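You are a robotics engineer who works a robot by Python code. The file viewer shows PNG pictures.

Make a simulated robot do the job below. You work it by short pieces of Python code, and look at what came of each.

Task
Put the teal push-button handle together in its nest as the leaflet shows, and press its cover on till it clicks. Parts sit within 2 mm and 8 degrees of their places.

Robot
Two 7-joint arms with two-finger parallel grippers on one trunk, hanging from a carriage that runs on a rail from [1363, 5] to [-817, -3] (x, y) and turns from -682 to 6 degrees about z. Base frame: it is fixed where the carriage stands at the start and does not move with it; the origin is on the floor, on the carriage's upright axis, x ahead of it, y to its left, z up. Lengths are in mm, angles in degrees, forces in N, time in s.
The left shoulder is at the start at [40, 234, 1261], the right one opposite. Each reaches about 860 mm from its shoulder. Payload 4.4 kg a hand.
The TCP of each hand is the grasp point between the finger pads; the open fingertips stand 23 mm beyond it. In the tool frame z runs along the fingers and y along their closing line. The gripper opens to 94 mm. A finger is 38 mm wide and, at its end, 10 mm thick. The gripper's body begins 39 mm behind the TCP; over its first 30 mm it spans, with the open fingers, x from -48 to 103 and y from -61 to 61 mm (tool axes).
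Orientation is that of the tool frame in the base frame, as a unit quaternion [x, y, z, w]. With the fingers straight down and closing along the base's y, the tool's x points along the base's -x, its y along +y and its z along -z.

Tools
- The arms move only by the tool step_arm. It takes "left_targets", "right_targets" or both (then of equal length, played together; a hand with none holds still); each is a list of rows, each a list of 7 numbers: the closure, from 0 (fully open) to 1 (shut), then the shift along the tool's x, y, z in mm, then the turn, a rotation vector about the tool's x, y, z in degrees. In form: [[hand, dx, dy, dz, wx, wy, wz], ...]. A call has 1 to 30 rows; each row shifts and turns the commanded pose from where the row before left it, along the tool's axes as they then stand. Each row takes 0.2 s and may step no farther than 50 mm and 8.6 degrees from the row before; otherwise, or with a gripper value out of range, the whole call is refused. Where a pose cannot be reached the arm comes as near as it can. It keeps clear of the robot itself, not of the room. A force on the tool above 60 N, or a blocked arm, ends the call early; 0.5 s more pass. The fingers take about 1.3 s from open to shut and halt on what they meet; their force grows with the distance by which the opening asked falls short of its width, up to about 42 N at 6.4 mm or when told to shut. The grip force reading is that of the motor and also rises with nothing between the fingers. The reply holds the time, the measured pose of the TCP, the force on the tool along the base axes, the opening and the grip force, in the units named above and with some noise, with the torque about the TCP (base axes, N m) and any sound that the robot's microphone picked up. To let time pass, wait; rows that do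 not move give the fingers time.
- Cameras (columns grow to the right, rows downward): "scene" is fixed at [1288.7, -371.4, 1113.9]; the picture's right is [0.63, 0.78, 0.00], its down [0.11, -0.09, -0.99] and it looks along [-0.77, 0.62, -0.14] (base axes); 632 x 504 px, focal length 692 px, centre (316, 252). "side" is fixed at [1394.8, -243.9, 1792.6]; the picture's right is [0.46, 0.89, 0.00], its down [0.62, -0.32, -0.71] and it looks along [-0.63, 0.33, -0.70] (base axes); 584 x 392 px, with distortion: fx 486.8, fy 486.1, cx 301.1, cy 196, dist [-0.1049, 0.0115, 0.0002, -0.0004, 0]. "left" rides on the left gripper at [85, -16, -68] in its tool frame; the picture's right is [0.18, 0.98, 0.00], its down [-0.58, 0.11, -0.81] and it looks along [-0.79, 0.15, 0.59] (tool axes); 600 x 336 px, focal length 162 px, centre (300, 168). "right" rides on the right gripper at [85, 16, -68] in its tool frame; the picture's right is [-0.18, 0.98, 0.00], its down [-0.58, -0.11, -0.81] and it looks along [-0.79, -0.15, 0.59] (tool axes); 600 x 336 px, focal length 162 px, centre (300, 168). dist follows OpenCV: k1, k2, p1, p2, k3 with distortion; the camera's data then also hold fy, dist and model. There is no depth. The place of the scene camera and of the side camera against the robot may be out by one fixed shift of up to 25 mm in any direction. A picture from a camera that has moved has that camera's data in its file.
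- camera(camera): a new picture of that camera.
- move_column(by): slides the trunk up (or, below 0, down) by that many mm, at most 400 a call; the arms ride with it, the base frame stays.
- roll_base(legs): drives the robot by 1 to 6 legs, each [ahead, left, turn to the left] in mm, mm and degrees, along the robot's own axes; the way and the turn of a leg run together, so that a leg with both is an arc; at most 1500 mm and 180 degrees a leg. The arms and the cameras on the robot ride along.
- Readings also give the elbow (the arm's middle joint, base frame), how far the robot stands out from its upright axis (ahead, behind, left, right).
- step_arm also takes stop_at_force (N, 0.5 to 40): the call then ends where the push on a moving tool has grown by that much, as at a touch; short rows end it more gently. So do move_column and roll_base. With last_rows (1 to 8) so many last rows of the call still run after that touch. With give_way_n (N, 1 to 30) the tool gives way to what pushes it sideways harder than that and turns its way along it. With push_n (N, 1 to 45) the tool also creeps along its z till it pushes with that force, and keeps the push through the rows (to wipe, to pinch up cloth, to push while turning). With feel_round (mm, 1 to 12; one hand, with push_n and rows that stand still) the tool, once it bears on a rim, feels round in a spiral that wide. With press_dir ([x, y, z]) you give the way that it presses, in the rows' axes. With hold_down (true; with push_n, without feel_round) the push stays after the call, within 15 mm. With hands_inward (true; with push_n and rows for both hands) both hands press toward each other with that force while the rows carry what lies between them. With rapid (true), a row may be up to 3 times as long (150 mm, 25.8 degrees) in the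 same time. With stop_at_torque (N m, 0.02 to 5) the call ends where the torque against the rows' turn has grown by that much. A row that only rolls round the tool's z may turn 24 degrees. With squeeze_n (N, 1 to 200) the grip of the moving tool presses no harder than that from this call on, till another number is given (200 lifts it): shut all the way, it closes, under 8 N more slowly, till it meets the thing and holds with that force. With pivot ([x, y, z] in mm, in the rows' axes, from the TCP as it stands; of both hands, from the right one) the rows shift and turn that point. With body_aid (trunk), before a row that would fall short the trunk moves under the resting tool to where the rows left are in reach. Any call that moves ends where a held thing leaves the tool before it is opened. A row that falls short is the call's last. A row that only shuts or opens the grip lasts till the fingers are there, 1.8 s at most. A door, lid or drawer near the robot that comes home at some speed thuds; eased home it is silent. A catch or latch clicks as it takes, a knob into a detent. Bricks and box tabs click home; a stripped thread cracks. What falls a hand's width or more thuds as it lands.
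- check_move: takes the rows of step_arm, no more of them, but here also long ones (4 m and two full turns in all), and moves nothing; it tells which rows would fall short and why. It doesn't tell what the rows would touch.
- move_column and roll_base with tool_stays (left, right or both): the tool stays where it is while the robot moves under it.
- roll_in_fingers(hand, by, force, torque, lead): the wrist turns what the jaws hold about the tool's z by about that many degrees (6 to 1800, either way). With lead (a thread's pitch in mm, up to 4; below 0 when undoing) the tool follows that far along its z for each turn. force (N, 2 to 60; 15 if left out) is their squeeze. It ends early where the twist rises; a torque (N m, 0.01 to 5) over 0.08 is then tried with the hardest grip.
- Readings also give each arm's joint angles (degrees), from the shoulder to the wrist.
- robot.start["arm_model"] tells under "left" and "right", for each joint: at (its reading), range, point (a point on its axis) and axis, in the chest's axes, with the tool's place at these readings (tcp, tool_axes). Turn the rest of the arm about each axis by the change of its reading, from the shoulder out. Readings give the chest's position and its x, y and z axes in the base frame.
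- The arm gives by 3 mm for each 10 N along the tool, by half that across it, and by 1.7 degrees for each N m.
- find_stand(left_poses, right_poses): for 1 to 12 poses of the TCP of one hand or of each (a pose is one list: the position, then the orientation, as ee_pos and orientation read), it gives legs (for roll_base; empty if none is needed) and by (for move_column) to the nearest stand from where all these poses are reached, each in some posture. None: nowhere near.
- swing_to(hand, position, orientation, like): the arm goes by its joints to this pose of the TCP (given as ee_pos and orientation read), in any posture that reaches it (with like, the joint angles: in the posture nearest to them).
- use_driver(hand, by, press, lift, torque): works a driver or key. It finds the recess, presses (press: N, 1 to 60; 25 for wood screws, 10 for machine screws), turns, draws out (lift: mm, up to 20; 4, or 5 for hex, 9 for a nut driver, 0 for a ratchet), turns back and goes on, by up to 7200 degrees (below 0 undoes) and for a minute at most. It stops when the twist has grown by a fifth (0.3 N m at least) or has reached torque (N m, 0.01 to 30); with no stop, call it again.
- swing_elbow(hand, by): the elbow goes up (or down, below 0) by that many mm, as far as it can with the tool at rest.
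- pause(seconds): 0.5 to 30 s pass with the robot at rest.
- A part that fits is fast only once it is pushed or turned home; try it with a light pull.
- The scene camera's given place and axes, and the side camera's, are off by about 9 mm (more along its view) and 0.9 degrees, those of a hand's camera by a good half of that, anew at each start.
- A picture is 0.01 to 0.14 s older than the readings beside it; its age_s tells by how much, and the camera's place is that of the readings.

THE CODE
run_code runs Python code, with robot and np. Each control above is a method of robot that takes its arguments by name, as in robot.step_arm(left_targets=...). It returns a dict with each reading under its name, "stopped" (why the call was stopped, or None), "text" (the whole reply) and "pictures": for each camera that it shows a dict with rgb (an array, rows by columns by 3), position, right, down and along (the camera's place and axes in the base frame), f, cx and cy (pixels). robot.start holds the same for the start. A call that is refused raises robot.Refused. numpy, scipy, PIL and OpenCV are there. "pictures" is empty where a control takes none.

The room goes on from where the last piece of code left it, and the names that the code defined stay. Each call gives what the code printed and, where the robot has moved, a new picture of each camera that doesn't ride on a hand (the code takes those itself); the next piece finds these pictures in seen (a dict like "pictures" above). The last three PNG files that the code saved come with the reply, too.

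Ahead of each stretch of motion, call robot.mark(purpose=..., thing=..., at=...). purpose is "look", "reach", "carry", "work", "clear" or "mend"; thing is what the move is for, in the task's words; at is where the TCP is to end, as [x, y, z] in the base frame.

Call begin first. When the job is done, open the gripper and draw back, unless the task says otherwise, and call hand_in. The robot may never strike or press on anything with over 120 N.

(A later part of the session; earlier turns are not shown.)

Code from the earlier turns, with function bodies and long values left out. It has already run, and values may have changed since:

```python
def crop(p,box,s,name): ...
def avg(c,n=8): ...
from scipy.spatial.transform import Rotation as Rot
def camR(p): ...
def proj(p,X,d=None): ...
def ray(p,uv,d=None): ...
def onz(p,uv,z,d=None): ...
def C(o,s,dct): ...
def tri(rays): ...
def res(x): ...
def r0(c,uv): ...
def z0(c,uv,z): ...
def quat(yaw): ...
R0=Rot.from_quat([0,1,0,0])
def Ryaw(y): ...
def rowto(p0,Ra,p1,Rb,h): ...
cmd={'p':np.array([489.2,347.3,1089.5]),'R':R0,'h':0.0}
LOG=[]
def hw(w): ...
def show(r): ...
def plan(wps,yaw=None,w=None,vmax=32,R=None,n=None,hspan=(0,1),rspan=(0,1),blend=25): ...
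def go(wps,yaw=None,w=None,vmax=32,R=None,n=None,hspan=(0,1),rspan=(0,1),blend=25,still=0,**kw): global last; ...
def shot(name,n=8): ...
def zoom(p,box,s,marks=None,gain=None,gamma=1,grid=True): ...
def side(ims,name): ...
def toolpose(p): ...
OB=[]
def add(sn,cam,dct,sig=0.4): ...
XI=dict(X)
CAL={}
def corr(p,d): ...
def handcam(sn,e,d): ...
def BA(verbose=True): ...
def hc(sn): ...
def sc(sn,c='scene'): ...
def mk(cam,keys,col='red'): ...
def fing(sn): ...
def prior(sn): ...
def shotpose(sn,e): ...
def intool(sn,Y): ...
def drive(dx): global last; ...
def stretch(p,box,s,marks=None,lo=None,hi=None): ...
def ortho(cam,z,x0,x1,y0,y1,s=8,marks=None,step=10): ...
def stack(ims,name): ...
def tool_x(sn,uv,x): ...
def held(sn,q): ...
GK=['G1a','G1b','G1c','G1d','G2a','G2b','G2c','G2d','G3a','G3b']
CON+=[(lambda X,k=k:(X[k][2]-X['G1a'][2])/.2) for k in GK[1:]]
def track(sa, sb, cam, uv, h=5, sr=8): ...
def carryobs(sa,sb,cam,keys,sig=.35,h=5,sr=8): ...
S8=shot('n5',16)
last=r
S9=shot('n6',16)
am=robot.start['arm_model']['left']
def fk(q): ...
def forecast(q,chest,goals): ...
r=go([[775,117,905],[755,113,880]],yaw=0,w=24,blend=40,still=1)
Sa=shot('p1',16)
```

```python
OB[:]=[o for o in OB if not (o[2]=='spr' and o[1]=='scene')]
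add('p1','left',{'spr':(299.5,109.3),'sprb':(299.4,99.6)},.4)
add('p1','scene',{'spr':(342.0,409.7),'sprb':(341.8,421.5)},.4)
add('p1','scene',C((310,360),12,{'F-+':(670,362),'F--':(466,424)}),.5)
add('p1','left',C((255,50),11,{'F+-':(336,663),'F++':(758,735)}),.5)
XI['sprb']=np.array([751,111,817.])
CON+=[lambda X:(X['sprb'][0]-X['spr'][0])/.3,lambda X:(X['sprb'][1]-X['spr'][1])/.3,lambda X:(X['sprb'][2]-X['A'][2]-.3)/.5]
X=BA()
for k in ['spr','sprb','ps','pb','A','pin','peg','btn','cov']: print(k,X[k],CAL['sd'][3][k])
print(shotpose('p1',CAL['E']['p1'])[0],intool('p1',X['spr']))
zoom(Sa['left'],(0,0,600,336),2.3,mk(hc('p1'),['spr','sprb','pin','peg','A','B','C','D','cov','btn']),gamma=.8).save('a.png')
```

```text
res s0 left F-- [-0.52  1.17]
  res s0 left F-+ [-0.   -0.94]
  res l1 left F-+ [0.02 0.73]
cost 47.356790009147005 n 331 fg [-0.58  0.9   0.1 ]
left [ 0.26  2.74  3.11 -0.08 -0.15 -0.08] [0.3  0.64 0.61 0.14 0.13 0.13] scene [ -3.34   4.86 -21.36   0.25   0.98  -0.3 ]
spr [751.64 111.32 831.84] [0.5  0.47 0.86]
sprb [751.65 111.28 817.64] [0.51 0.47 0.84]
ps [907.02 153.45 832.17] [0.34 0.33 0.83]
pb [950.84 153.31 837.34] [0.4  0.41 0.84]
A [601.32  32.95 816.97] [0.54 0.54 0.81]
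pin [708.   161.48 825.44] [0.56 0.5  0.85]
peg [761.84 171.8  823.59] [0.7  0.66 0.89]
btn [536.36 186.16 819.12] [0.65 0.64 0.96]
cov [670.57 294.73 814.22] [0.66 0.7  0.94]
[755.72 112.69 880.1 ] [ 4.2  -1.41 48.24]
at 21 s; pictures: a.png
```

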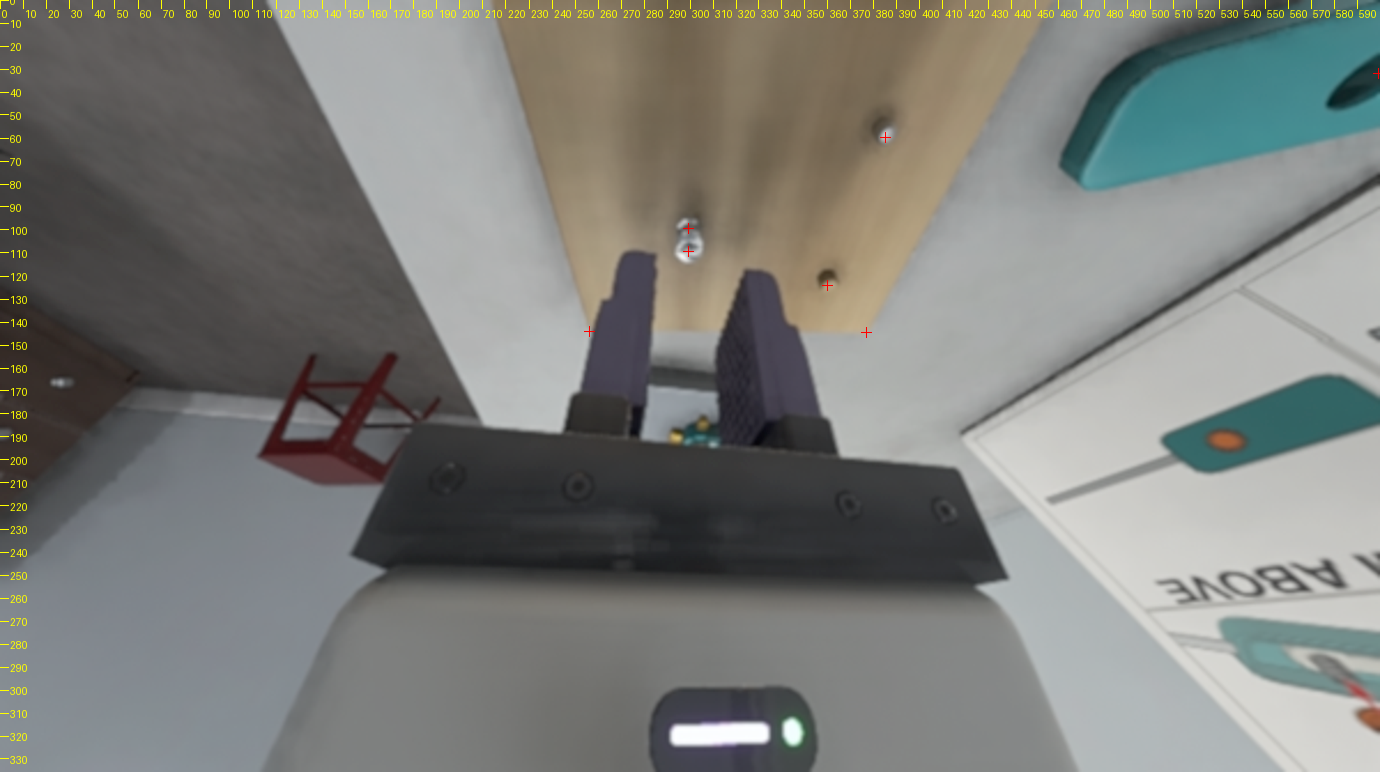

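```python
robot.mark(purpose='reach',thing='spring',at=[755.7,111.3,847.5])
r=go([[755,111.6,847.4]],w=17,vmax=12,still=1)
Sb=shot('p2',16)
print(prior('p2')[0])
zoom(Sb['left'],(265,95,345,165),14,mk(hc('p2'),['spr','sprb']),gamma=.8).save('a.png')
zoom(Sb['scene'],(310,390,390,435),14,mk(sc('p2'),['spr'])+[(proj(sc('p2'),q),'lime') for q in fing('p2')]).save('b.png')
```

```text
stopped : None | clock : 21.8 | left_ee_pos : [756.2, 112.4, 847.3] | left_orientation : [-0.003, 1.0, 0.001, 0.002] | left_wrist_force : [0.0, -0.5, -0.1] | left_moment : [-0.01, -0.02, 0.02] | left_grip_width : 17.6 | left_grip_force : 0.1 | left_joint angles : [40.0, 28.2, -73.5, 95.9, 46.1, -84.5, 63.2] | left_elbow : [591.8, 385.1, 1064.1] | robot x, y, heading : [327.1, 1.8, 0.6] | chest position : [323.4, 0.5, 1319.4] | 
cmd [755.  111.6 847.4] [0. 0. 0.]
  > left joints allow a turn about the tool's z of: [260.0, -160.0]
p2 cam [672.1  95.5 916.3] in cmd tool [ 82.9 -16.1 -68.9] 
 [[0.1884, 0.9821, 0.0009], [-0.5782, 0.1117, -0.8082], [-0.7938, 0.1517, 0.5889]]
[756.18 111.93 847.8 ]
at 22 s; pictures: scene, side, a.png, b.png
```

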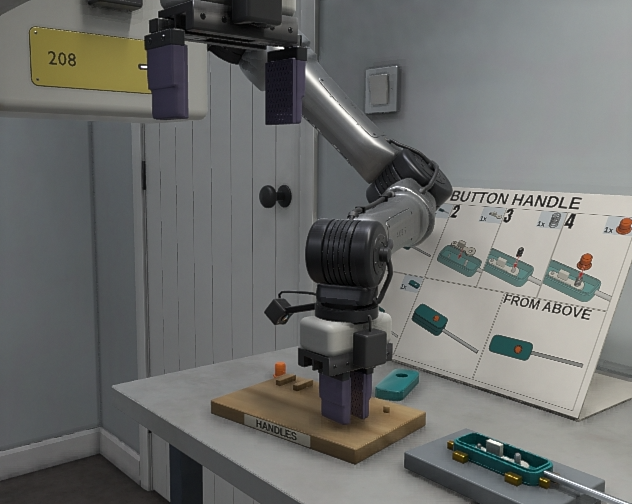

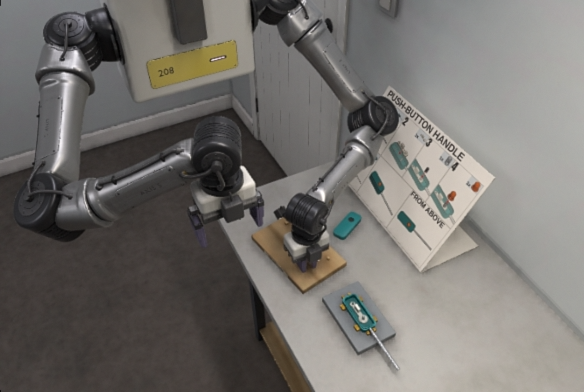

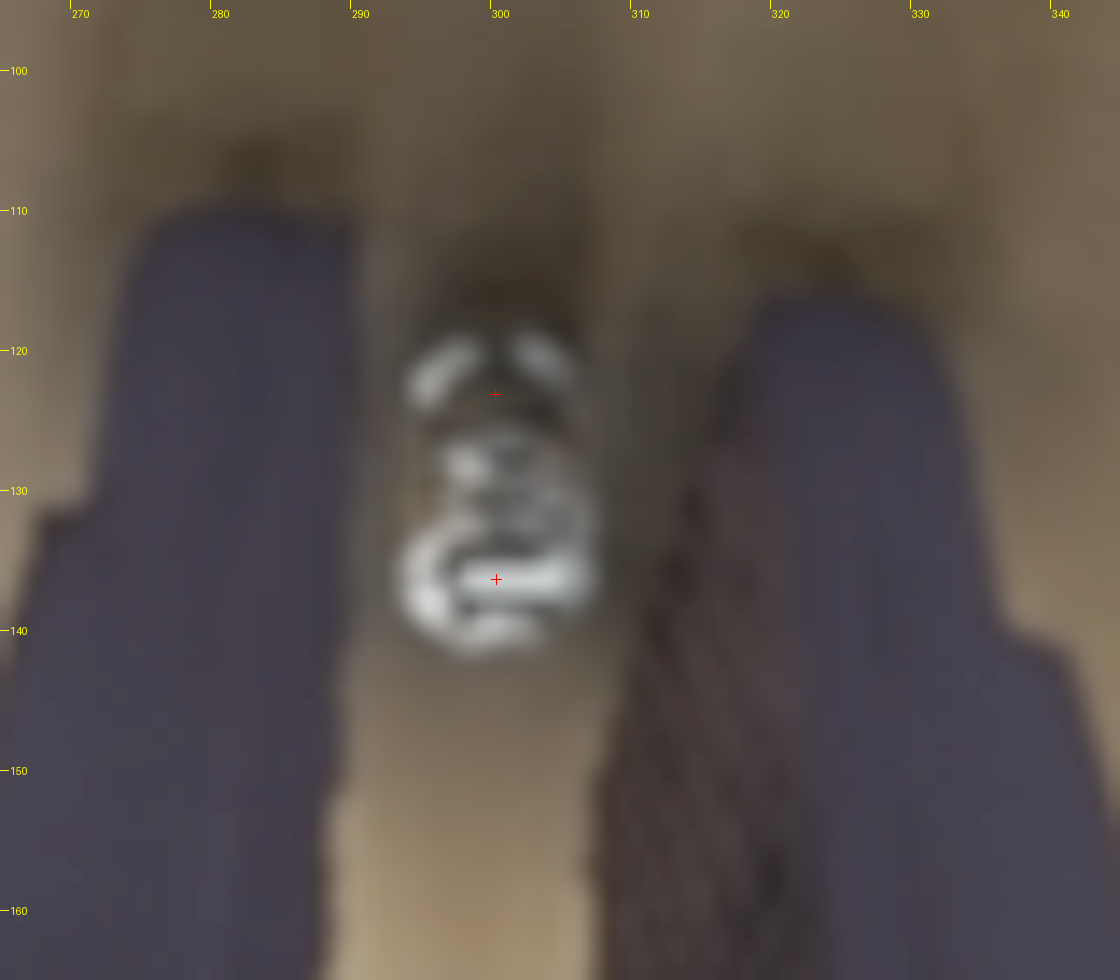

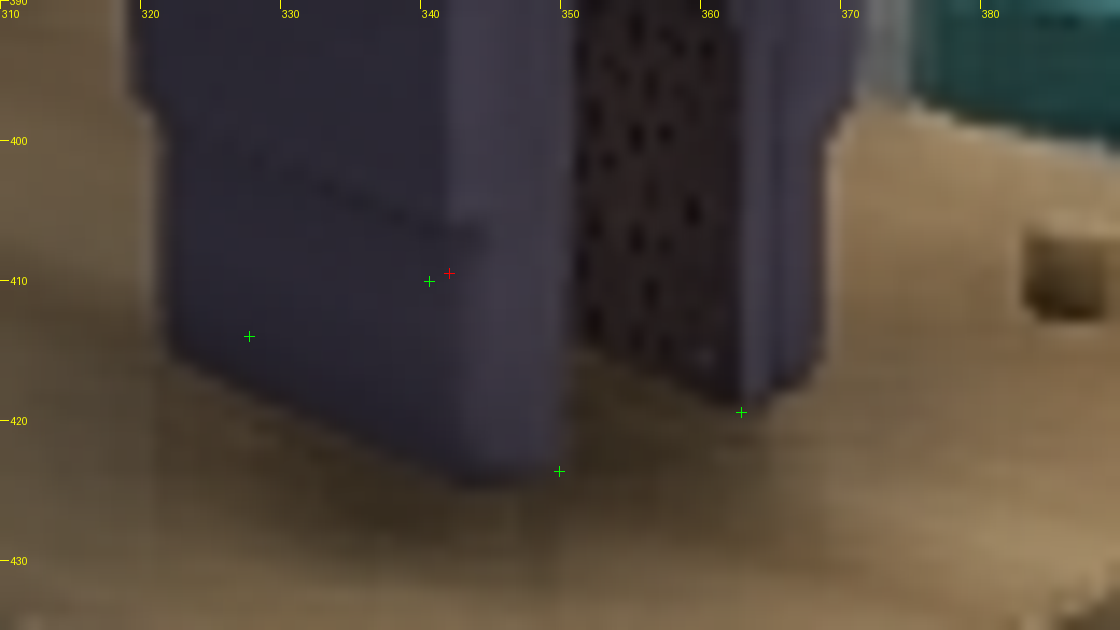

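```python
add('p2','left',{'spr':(300.4,136.4),'sprb':(300.3,123.5)},.4)
add('p2','scene',C((310,390),14,{'F-+':(742,408),'F--':(566,468)}),.5)
robot.mark(purpose='reach',thing='spring',at=[755.7,111.3,847.5])
r=go([cmd['p']+[0,-0.3,0]],w=0,n=1,still=6,squeeze_n=10)
Sc=shot('p3',16)
print(prior('p3')[0])
zoom(Sc['left'],(265,95,345,165),14,mk(hc('p3'),['spr','sprb']),gamma=.8).save('a.png')
```

```text
stopped : None | clock : 24.2 | left_ee_pos : [756.1, 112.5, 846.9] | left_orientation : [-0.003, 1.0, 0.001, 0.001] | left_wrist_force : [-0.3, 0.0, -0.1] | left_moment : [0.01, -0.02, 0.02] | left_grip_width : 8.7 | left_grip_force : 9.0 | left_joint angles : [40.0, 28.2, -73.6, 95.8, 46.1, -84.5, 63.2] | left_elbow : [591.8, 385.1, 1064.1] | robot x, y, heading : [327.1, 1.8, 0.6] | chest position : [323.4, 0.5, 1319.4] | 
cmd [755.  111.3 847.4] [0. 0. 0.]
  > left joints allow a turn about the tool's z of: [260.0, -160.0]
p3 cam [672.   95.6 916. ] in cmd tool [ 83.  -15.7 -68.6] 
 [[0.1886, 0.9821, 0.0008], [-0.5783, 0.1117, -0.8081], [-0.7937, 0.152, 0.589]]
[756.11 111.91 847.56]
at 24 s; pictures: scene, side, a.png
```

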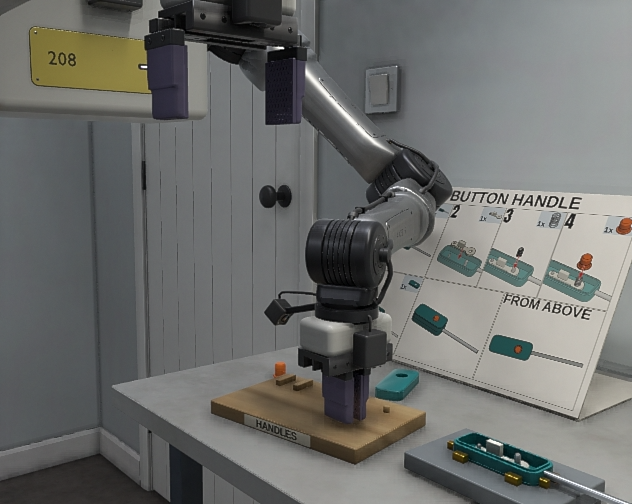

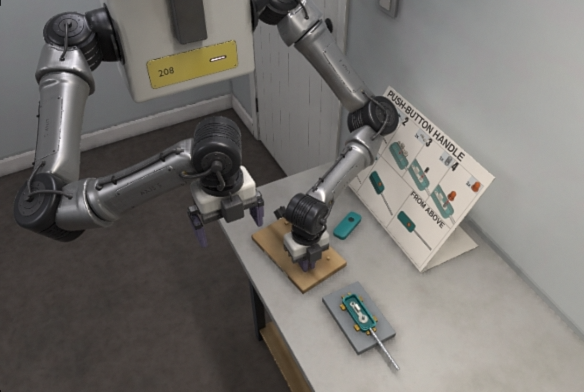

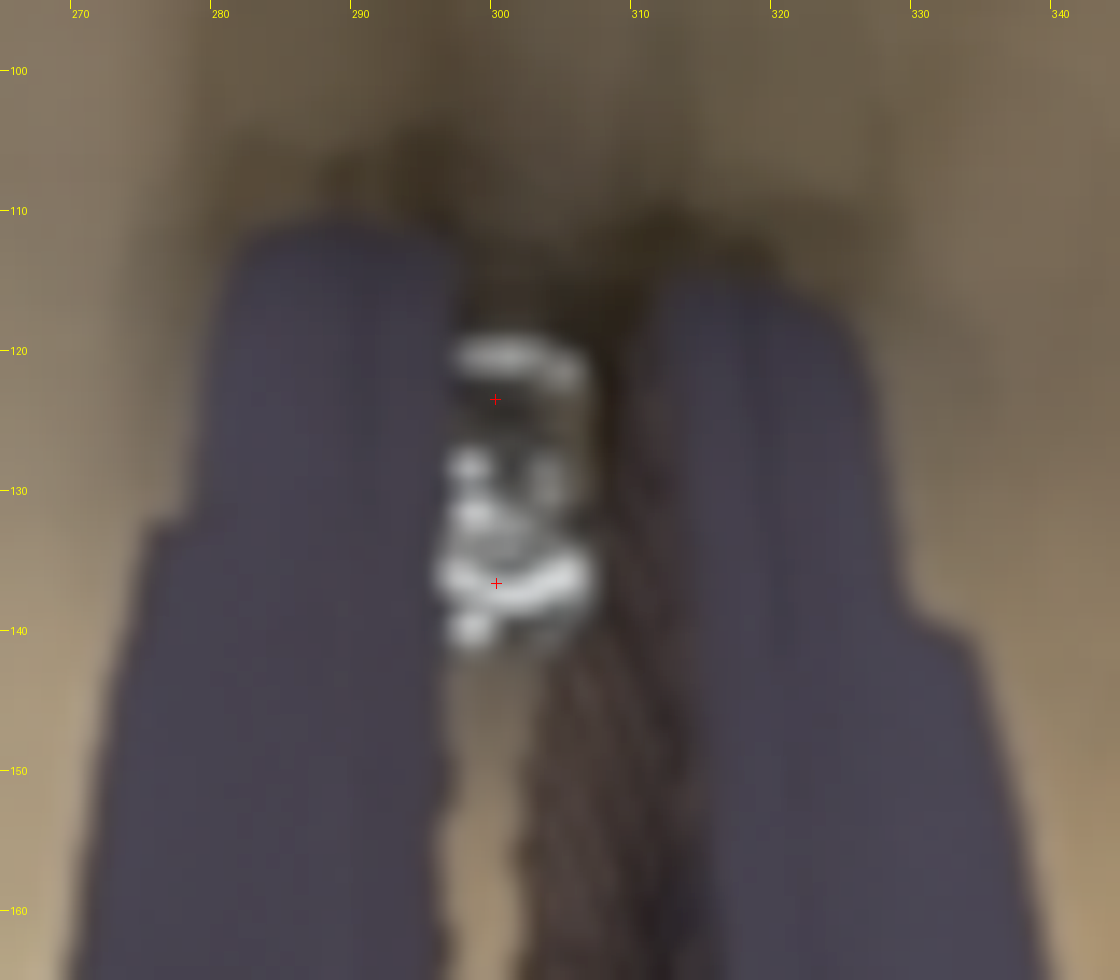

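```python
robot.mark(purpose='carry',thing='spring',at=[955.3,153.5,873])
p=cmd['p'].copy()
r=go([p+[0,0,42],[955.2,153.5,897],[955.2,153.5,873]],blend=22,vmax=24,still=2)
Sd=shot('q1',16)
print(prior('q1')[0])
XI['Hp']=intool('p3',X['sprb']);print(XI['Hp'])
zoom(Sd['left'],(250,25,370,155),9,mk(hc('q1'),['ps','pb']+GK),gamma=.8).save('a.png')
zoom(Sd['scene'],(485,420,555,480),16,mk(sc('q1'),['pb'])+[(proj(sc('q1'),held('q1',XI['Hp'])),'cyan')]+[(proj(sc('q1'),q),'lime') for q in fing('q1')]).save('b.png')
```

```text
stopped : None | clock : 27.7 | left_ee_pos : [955.3, 153.0, 872.0] | left_orientation : [-0.003, 1.0, 0.001, 0.001] | left_wrist_force : [-0.5, 0.2, -0.1] | left_moment : [-0.02, 0.01, 0.0] | left_grip_width : 8.7 | left_grip_force : 9.1 | left_joint angles : [55.6, 13.7, -67.1, 49.3, 56.0, -77.9, 32.4] | left_elbow : [673.0, 298.4, 1117.3] | robot x, y, heading : [327.1, 1.8, 0.6] | chest position : [322.8, 1.4, 1319.8] | 
cmd [955.2 153.5 873. ] [0. 0. 0.]
  > left joints allow a turn about the tool's z of: [210.0, -150.0]
q1 cam [871.3 137.7 942.3] in cmd tool [ 83.9 -15.8 -69.3] 
 [[0.1884, 0.9821, 0.0002], [-0.5783, 0.1111, -0.8082], [-0.7938, 0.1521, 0.5889]]
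[955.68 153.51 873.23]
[ 4.53 -0.64 29.91]
at 28 s; pictures: scene, side, a.png, b.png
```

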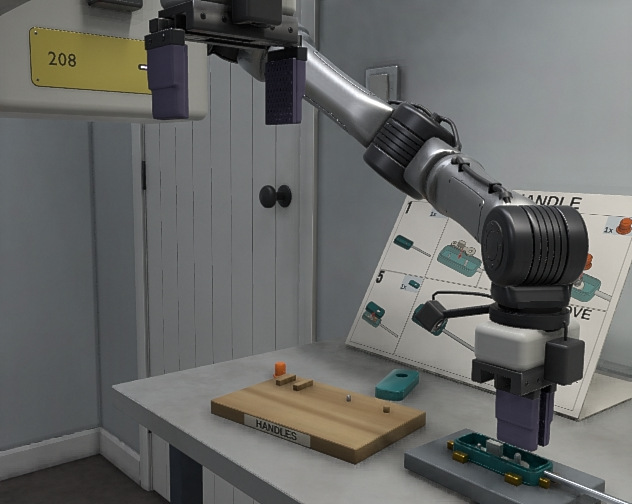

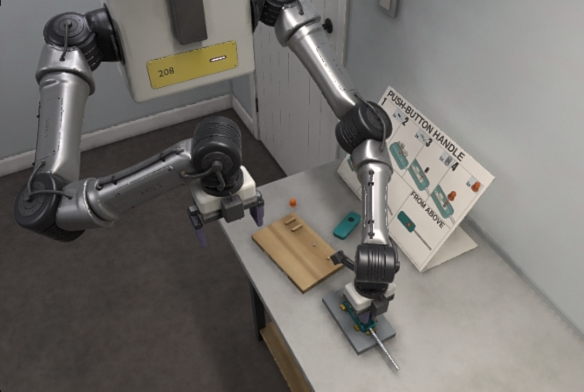

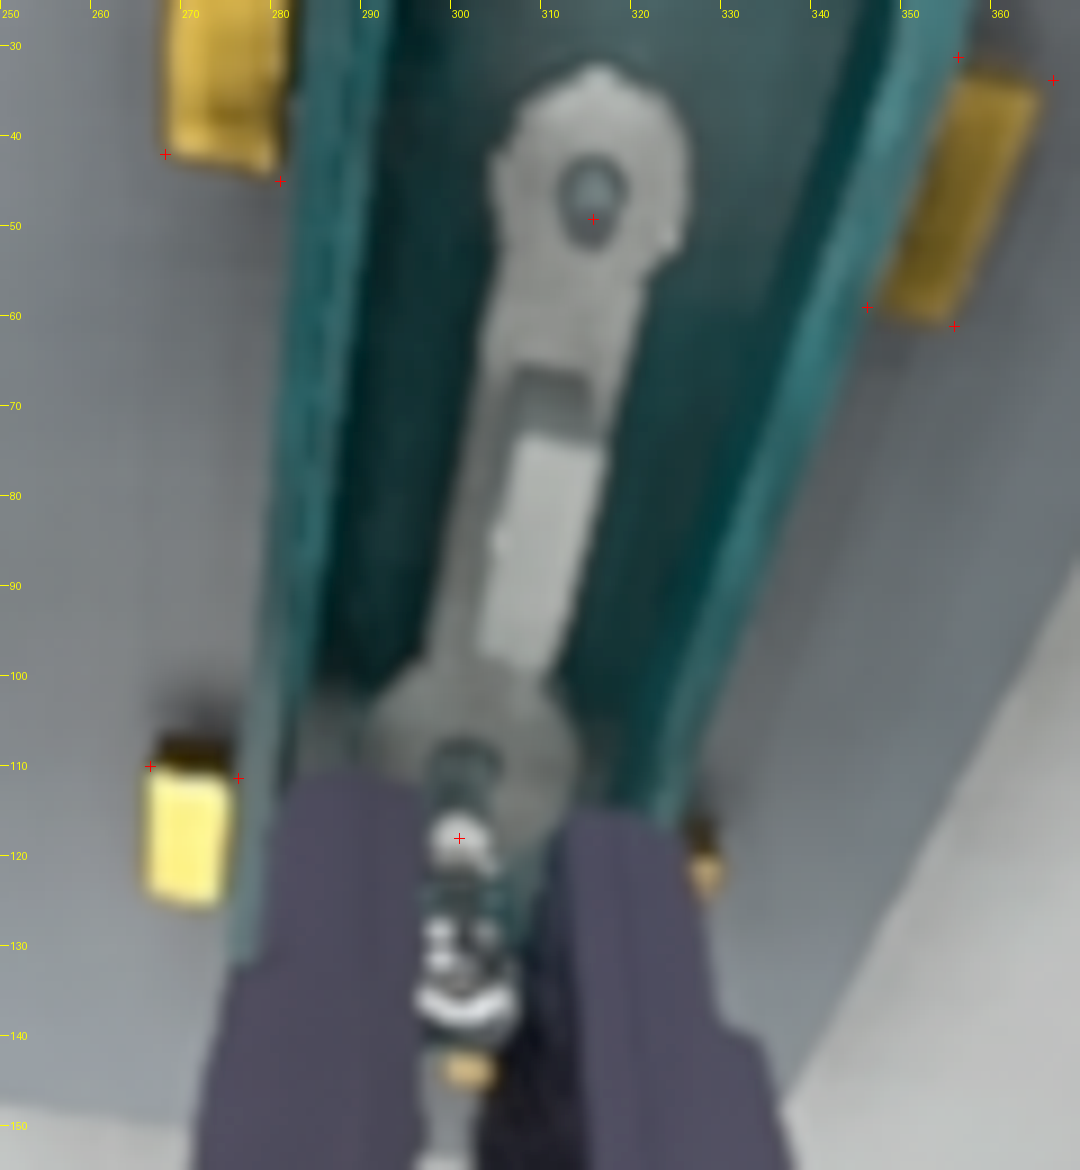

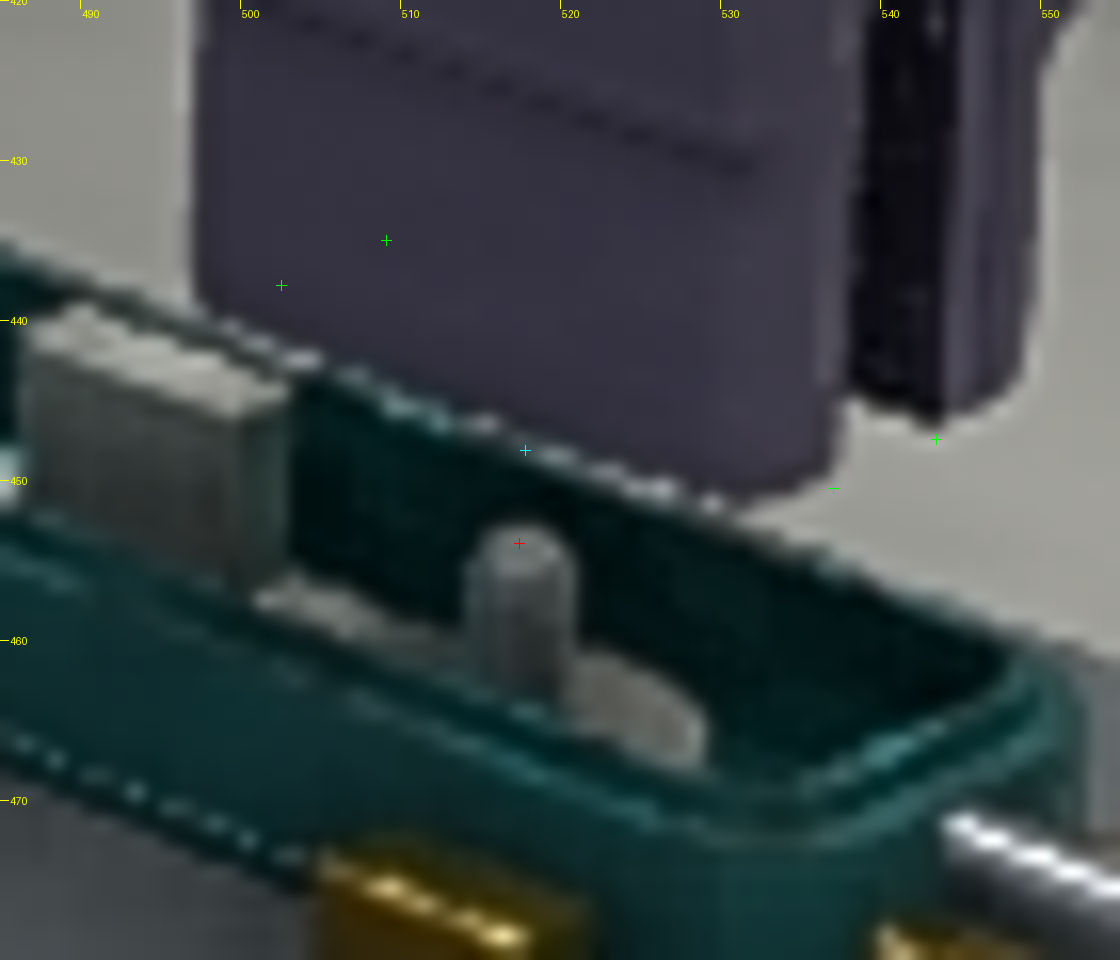

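```python
add('q1','left',C((250,25),9,dict(ps=(592,222),pb=(460,839))),.35)
add('q1','left',C((250,25),9,dict(G1c=(275,179),G1d=(164,156),G2a=(958,68),G2b=(1043,90),G2c=(945,328),G2d=(872,310),G3a=(149,768),G3b=(234,778))),.6)
add('q1','scene',C((485,420),16,{'F-+':(943,428),'F--':(842,478)}),.5)
add('p3','left',{'Hp':(300.9,123.9),'Ht':(300.8,136.8)},.4)
XI['Ht']=XI['Hp']-[0,0,14.2]
CON+=[lambda X:(X['Hp'][2]-29.95)/.3,lambda X:(X['Hp'][2]-X['Ht'][2]-14.2)/.3,lambda X:(X['Hp'][0]-X['Ht'][0])/.3,lambda X:X['Hp'][1]/.4,lambda X:X['Ht'][1]/.4]
X=BA()
print(X['Hp'],X['Ht'],intool('p2',X['sprb']),X['pb'],shotpose('q1',CAL['E']['q1'])[0])
print('spring foot - pin top',held('q1',X['Hp'])-X['pb'])
side([zoom(Sc['left'],(288,105,316,147),20,gamma=.8),zoom(Sd['left'],(288,105,316,147),20,gamma=.8)],'a.png')
```

```text
res s0 left F-- [-0.46  1.38]
  res l1 left F-+ [-0.02  0.87]
cost 53.42189951871451 n 372 fg [-0.48  0.9  -0.07]
left [ 0.27  2.77  2.91 -0.11 -0.15 -0.05] [0.29 0.61 0.57 0.13 0.13 0.12] scene [ -3.46   5.09 -21.43   0.28   0.99  -0.29]
[ 4.19 -0.12 29.98] [ 4.22 -0.19 15.83] [ 4.51 -0.72 30.05] [950.85 153.4  837.32] [955.52 153.65 873.41]
spring foot - pin top [0.55 0.14 6.1 ]
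at 28 s; pictures: a.png
```

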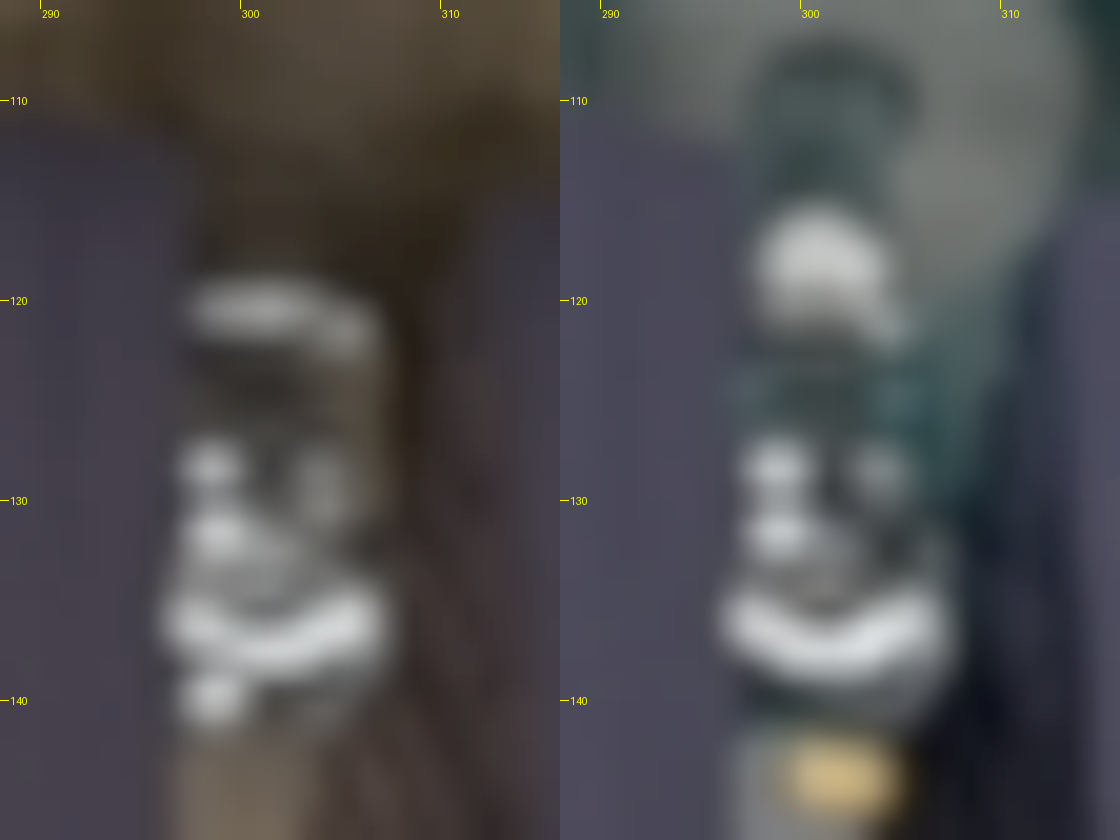

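```python
robot.mark(purpose='carry',thing='spring',at=[955,153.5,859.2])
p=cmd['p'].copy()
r=go([p+[-0.5,-0.1,-3],p+[-0.5,-0.1,-14.2]],n=9,blend=1,still=2,stop_at_force=2.5)
Se=shot('q2',16)
print(prior('q2')[0])
zoom(Se['left'],(255,60,355,160),11,mk(hc('q2'),['ps','pb']+GK),gamma=.8).save('a.png')
zoom(Se['scene'],(485,420,555,480),16,mk(sc('q2'),['pb'])+[(proj(sc('q2'),q),'lime') for q in fing('q2')]).save('b.png')
```

```text
stopped : None | clock : 30.1 | left_ee_pos : [956.7, 153.9, 858.0] | left_orientation : [-0.003, 1.0, 0.001, 0.002] | left_wrist_force : [0.6, 0.2, -0.5] | left_moment : [-0.02, 0.04, -0.04] | left_grip_width : 8.7 | left_grip_force : 9.0 | left_joint angles : [55.0, 12.5, -67.0, 46.2, 55.7, -76.1, 31.0] | left_elbow : [671.3, 292.8, 1116.3] | robot x, y, heading : [327.1, 1.8, 0.6] | chest position : [322.8, 1.3, 1319.8] | 
cmd [954.7 153.4 858.8] [0. 0. 0.]
  > left joints allow a turn about the tool's z of: [200.0, -150.0]
q2 cam [870.6 137.7 927.9] in cmd tool [ 84.1 -15.7 -69.1] 
 [[0.189, 0.982, 0.0005], [-0.5787, 0.1118, -0.8078], [-0.7933, 0.1524, 0.5894]]
[955.73 153.79 859.01]
at 30 s; pictures: scene, side, a.png, b.png
```

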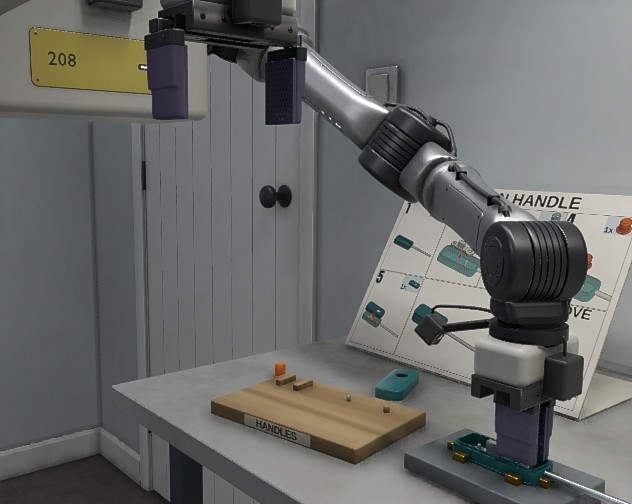

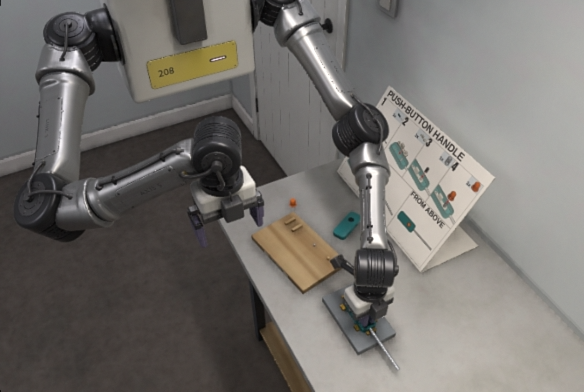

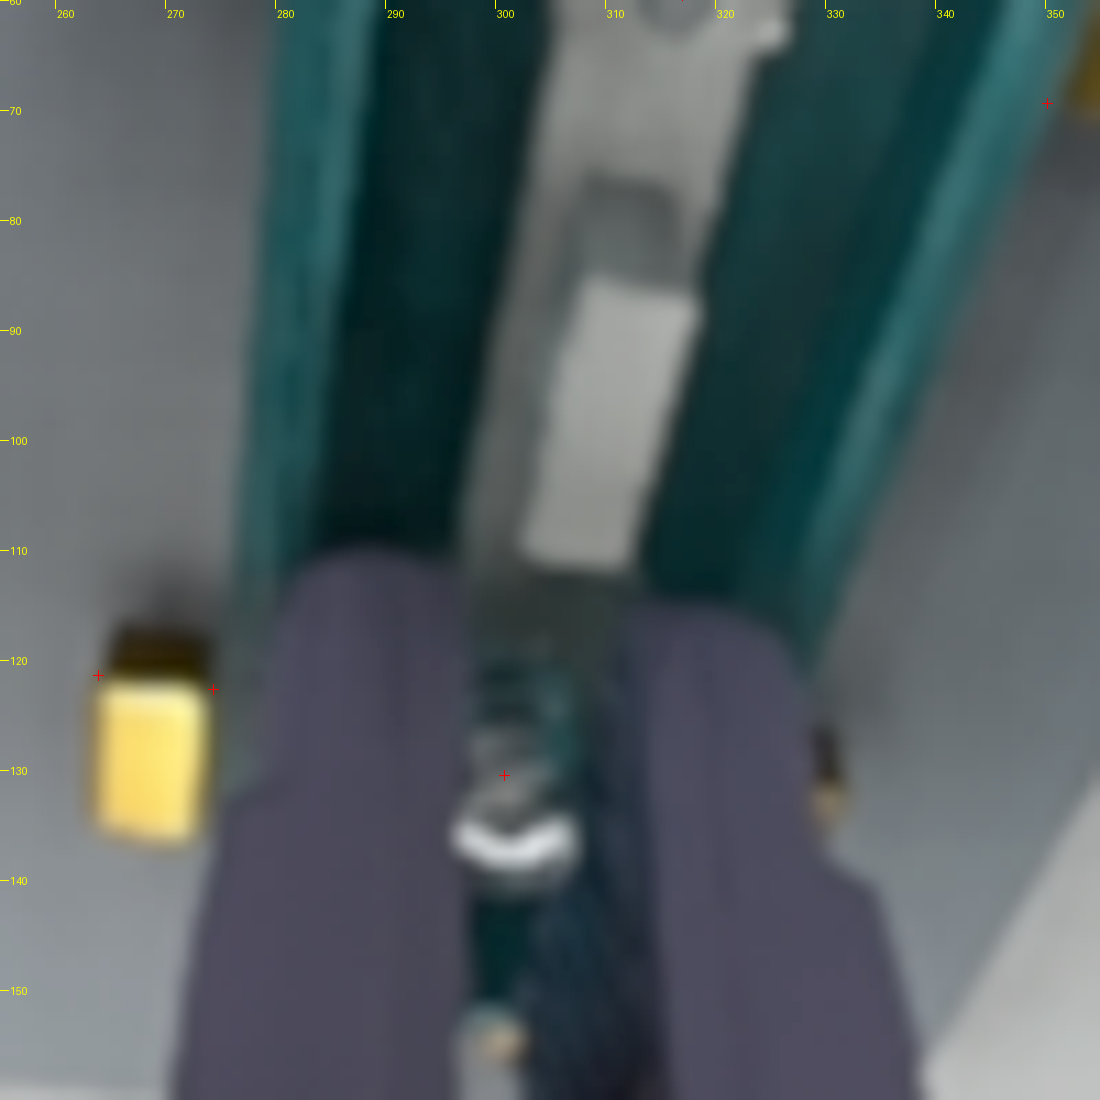

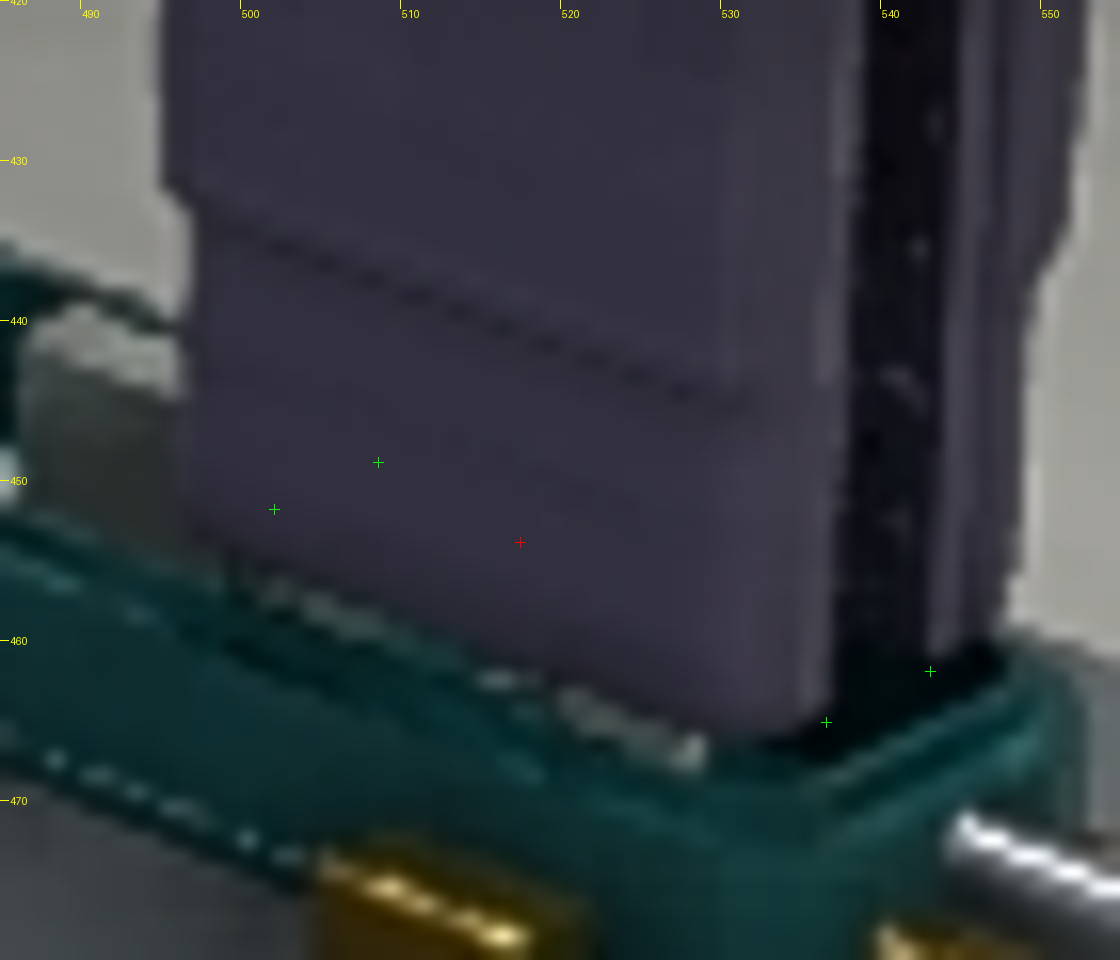

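```python
robot.mark(purpose='clear',thing='spring',at=[930,180,900])
r=go([cmd['p']],w=14,n=1,still=1)
p=cmd['p'].copy()
r=go([p+[0,0,28],[930,182,900]],w=32,hspan=(0.3,1),blend=14,vmax=20)
Sf=shot('q3',16)
zoom(Sf['left'],(220,30,340,150),9,mk(hc('q3'),['ps','pb']+GK),gamma=.8).save('a.png')
zoom(Sf['scene'],(470,420,555,480),16,mk(sc('q3'),['pb'])).save('b.png')
```

```text
stopped : None | clock : 30.9 | left_ee_pos : [956.6, 154.1, 858.0] | left_orientation : [-0.003, 1.0, 0.001, 0.001] | left_wrist_force : [-0.7, 0.3, 0.5] | left_moment : [-0.02, 0.0, -0.01] | left_grip_width : 13.5 | left_grip_force : 0.0 | left_joint angles : [55.0, 12.5, -67.0, 46.2, 55.7, -76.1, 31.0] | left_elbow : [671.3, 292.8, 1116.3] | robot x, y, heading : [327.1, 1.8, 0.6] | chest position : [322.8, 1.3, 1319.8] | 
cmd [954.7 153.4 858.8] [0. 0. 0.]
  > left joints allow a turn about the tool's z of: [200.0, -150.0]
stopped : None | clock : 32.3 | left_ee_pos : [930.6, 182.4, 900.9] | left_orientation : [-0.002, 1.0, -0.003, 0.001] | left_wrist_force : [0.4, 0.1, 0.2] | left_moment : [0.0, -0.02, 0.02] | left_grip_width : 31.7 | left_grip_force : 0.1 | left_joint angles : [54.6, 22.7, -67.4, 64.4, 57.9, -82.0, 37.3] | left_elbow : [661.8, 357.9, 1120.7] | robot x, y, heading : [327.1, 1.8, 0.6] | chest position : [323.6, 1.7, 1320.6] | 
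cmd [930. 182. 900.] [0. 0. 0.]
  > left joints allow a turn about the tool's z of: [210.0, -180.0]
q3 cam [846.  168.7 969.4] in cmd tool [ 84.  -13.3 -69.4] 
 [[0.1881, 0.9821, 0.0059], [-0.5799, 0.1159, -0.8064], [-0.7927, 0.1483, 0.5913]]
at 32 s; pictures: scene, side, a.png, b.png
```

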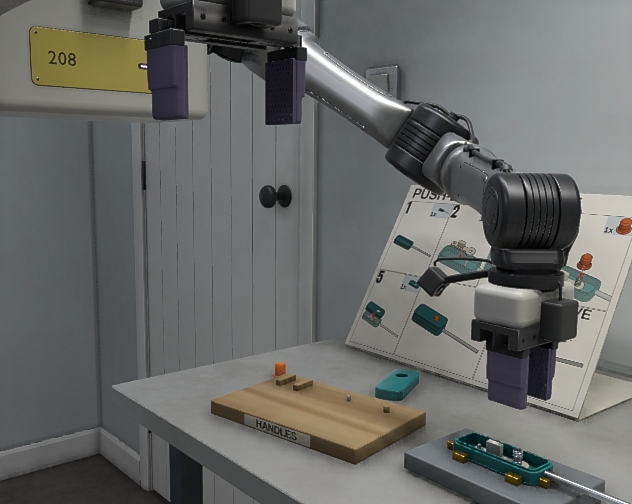

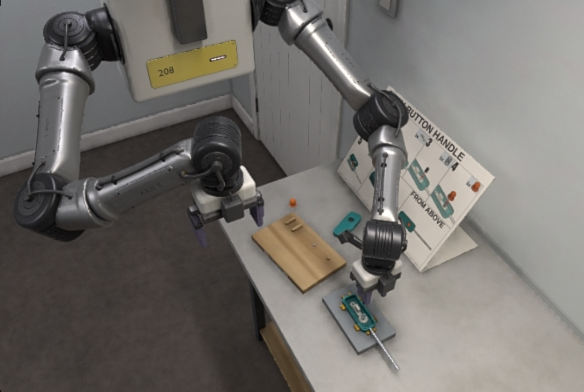

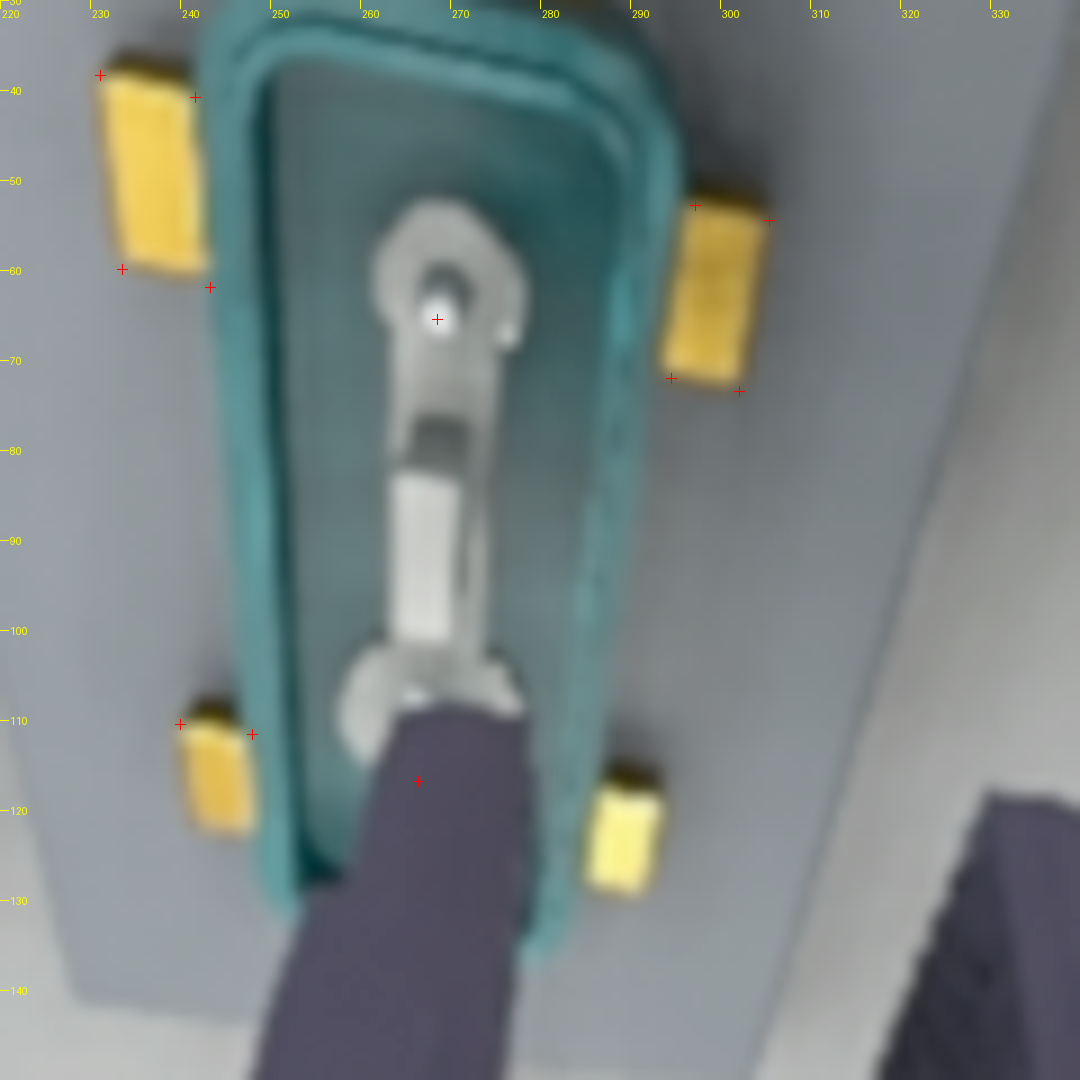

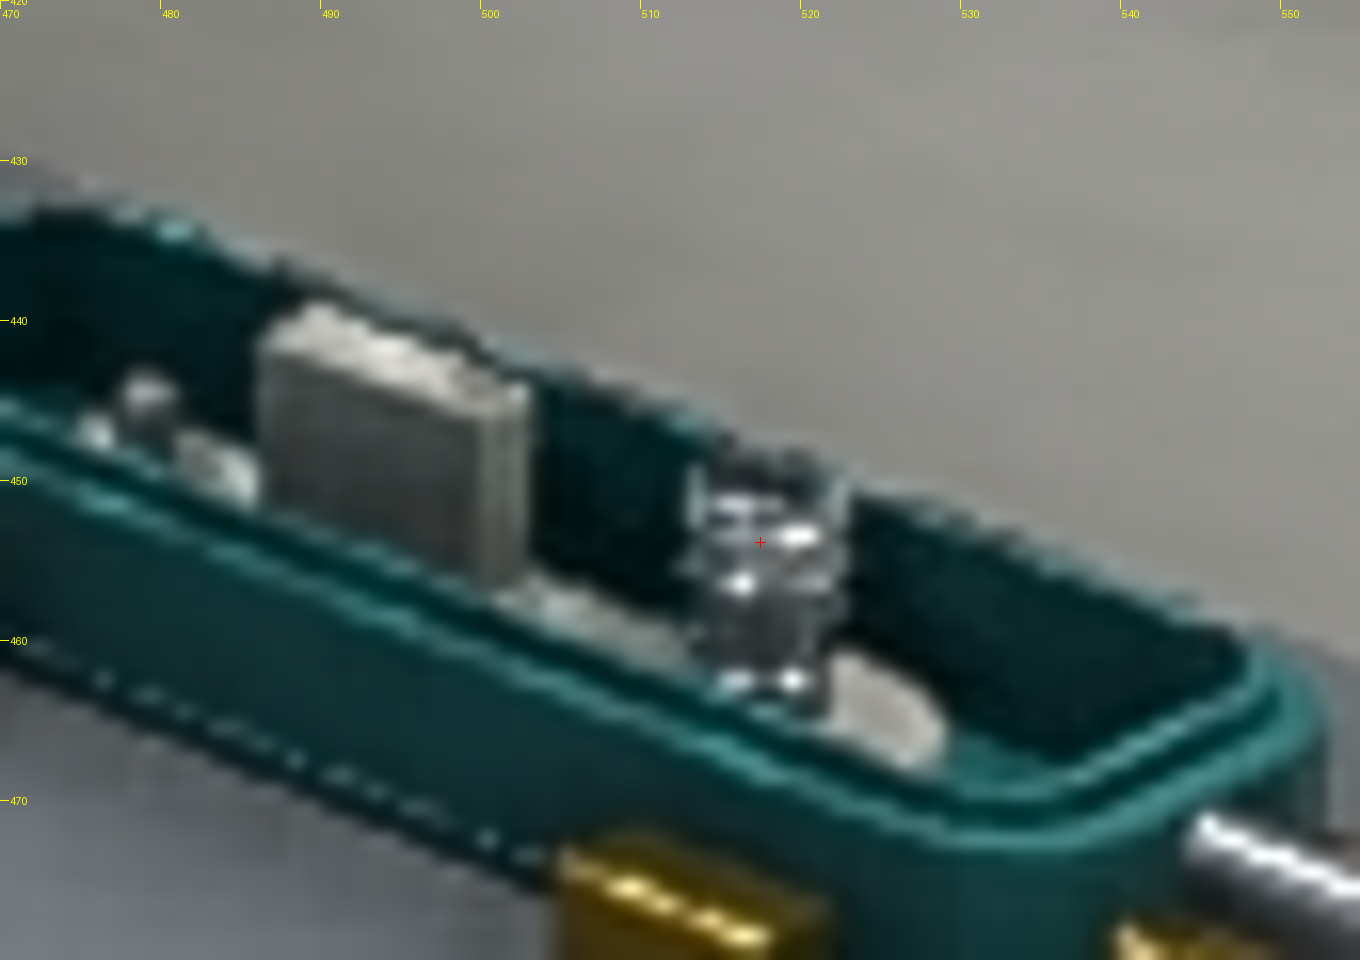

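```python
add('q3','left',C((220,30),9,dict(ps=(438,317),G1a=(101,70),G1b=(198,88),G1c=(211,277),G1d=(124,264),G2a=(688,201),G2b=(772,213),G2c=(738,388),G2d=(661,375),G3a=(181,718),G3b=(248,728))),.5)
def drive(dx,name):
    global last
    t0=prior(name)[0]; y0=(Rot.from_matrix(prior(name)[1])*R0.inv()).as_euler('xyz',degrees=True)[2]
    off=cmd['p']-t0; h0=last['robot x, y, heading'][2]
    r=robot.roll_base(legs=[[float(dx),0,0]]); last=r
    t1=(toolpose(robot.camera(camera='left')['pictures']['left'])[0]+np.array(r['left_ee_pos']))/2
    cmd['p']=np.r_[t1[:2]+off[:2],cmd['p'][2]]
    cmd['R']=Rot.from_euler('z',r['robot x, y, heading'][2]-h0,degrees=True)*cmd['R']
    LOG.append((dict(cmd),{k:v for k,v in r.items() if k!='pictures'})); show(r); return r
robot.mark(purpose='reach',thing='orange button',at=[543,182,900])
r=drive(-385,'q3')
Sg=shot('b1',16)
zoom(Sg['left'],(255,40,355,140),11,mk(hc('b1'),['btn']),gamma=.8).save('a.png')
zoom(Sg['scene'],(230,300,320,390),11,mk(sc('b1'),['btn'])+[(proj(sc('b1'),q),'lime') for q in fing('b1')]).save('b.png')
zoom(Sg['left'],(100,0,500,220),3.3,mk(hc('b1'),['A','B','C','D','cov','pin','peg']),gamma=.8).save('c.png')
```

```text
stopped : None | clock : 35.1 | left_ee_pos : [542.8, 184.7, 900.9] | left_orientation : [-0.005, 1.0, -0.003, 0.0] | left_wrist_force : [-0.4, -0.1, -1.0] | left_moment : [0.0, -0.03, -0.01] | left_grip_width : 31.7 | left_grip_force : 0.1 | left_joint angles : [54.6, 22.6, -67.4, 64.2, 58.0, -82.0, 37.2] | left_elbow : [269.3, 356.5, 1121.2] | robot x, y, heading : [-62.8, -3.3, 0.5] | chest position : [-63.7, -0.2, 1320.2] | 
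cmd [542.04 183.92 900.  ] [ 0.   0.  -0.1]
b1 cam [457.4 168.7 969.4] in cmd tool [ 84.62 -15.37 -69.4 ] 
 [[0.1962, 0.9805, 0.006], [-0.5787, 0.1207, -0.8066], [-0.7916, 0.1548, 0.5911]]
at 35 s; pictures: scene, side, a.png, b.png, c.png
```

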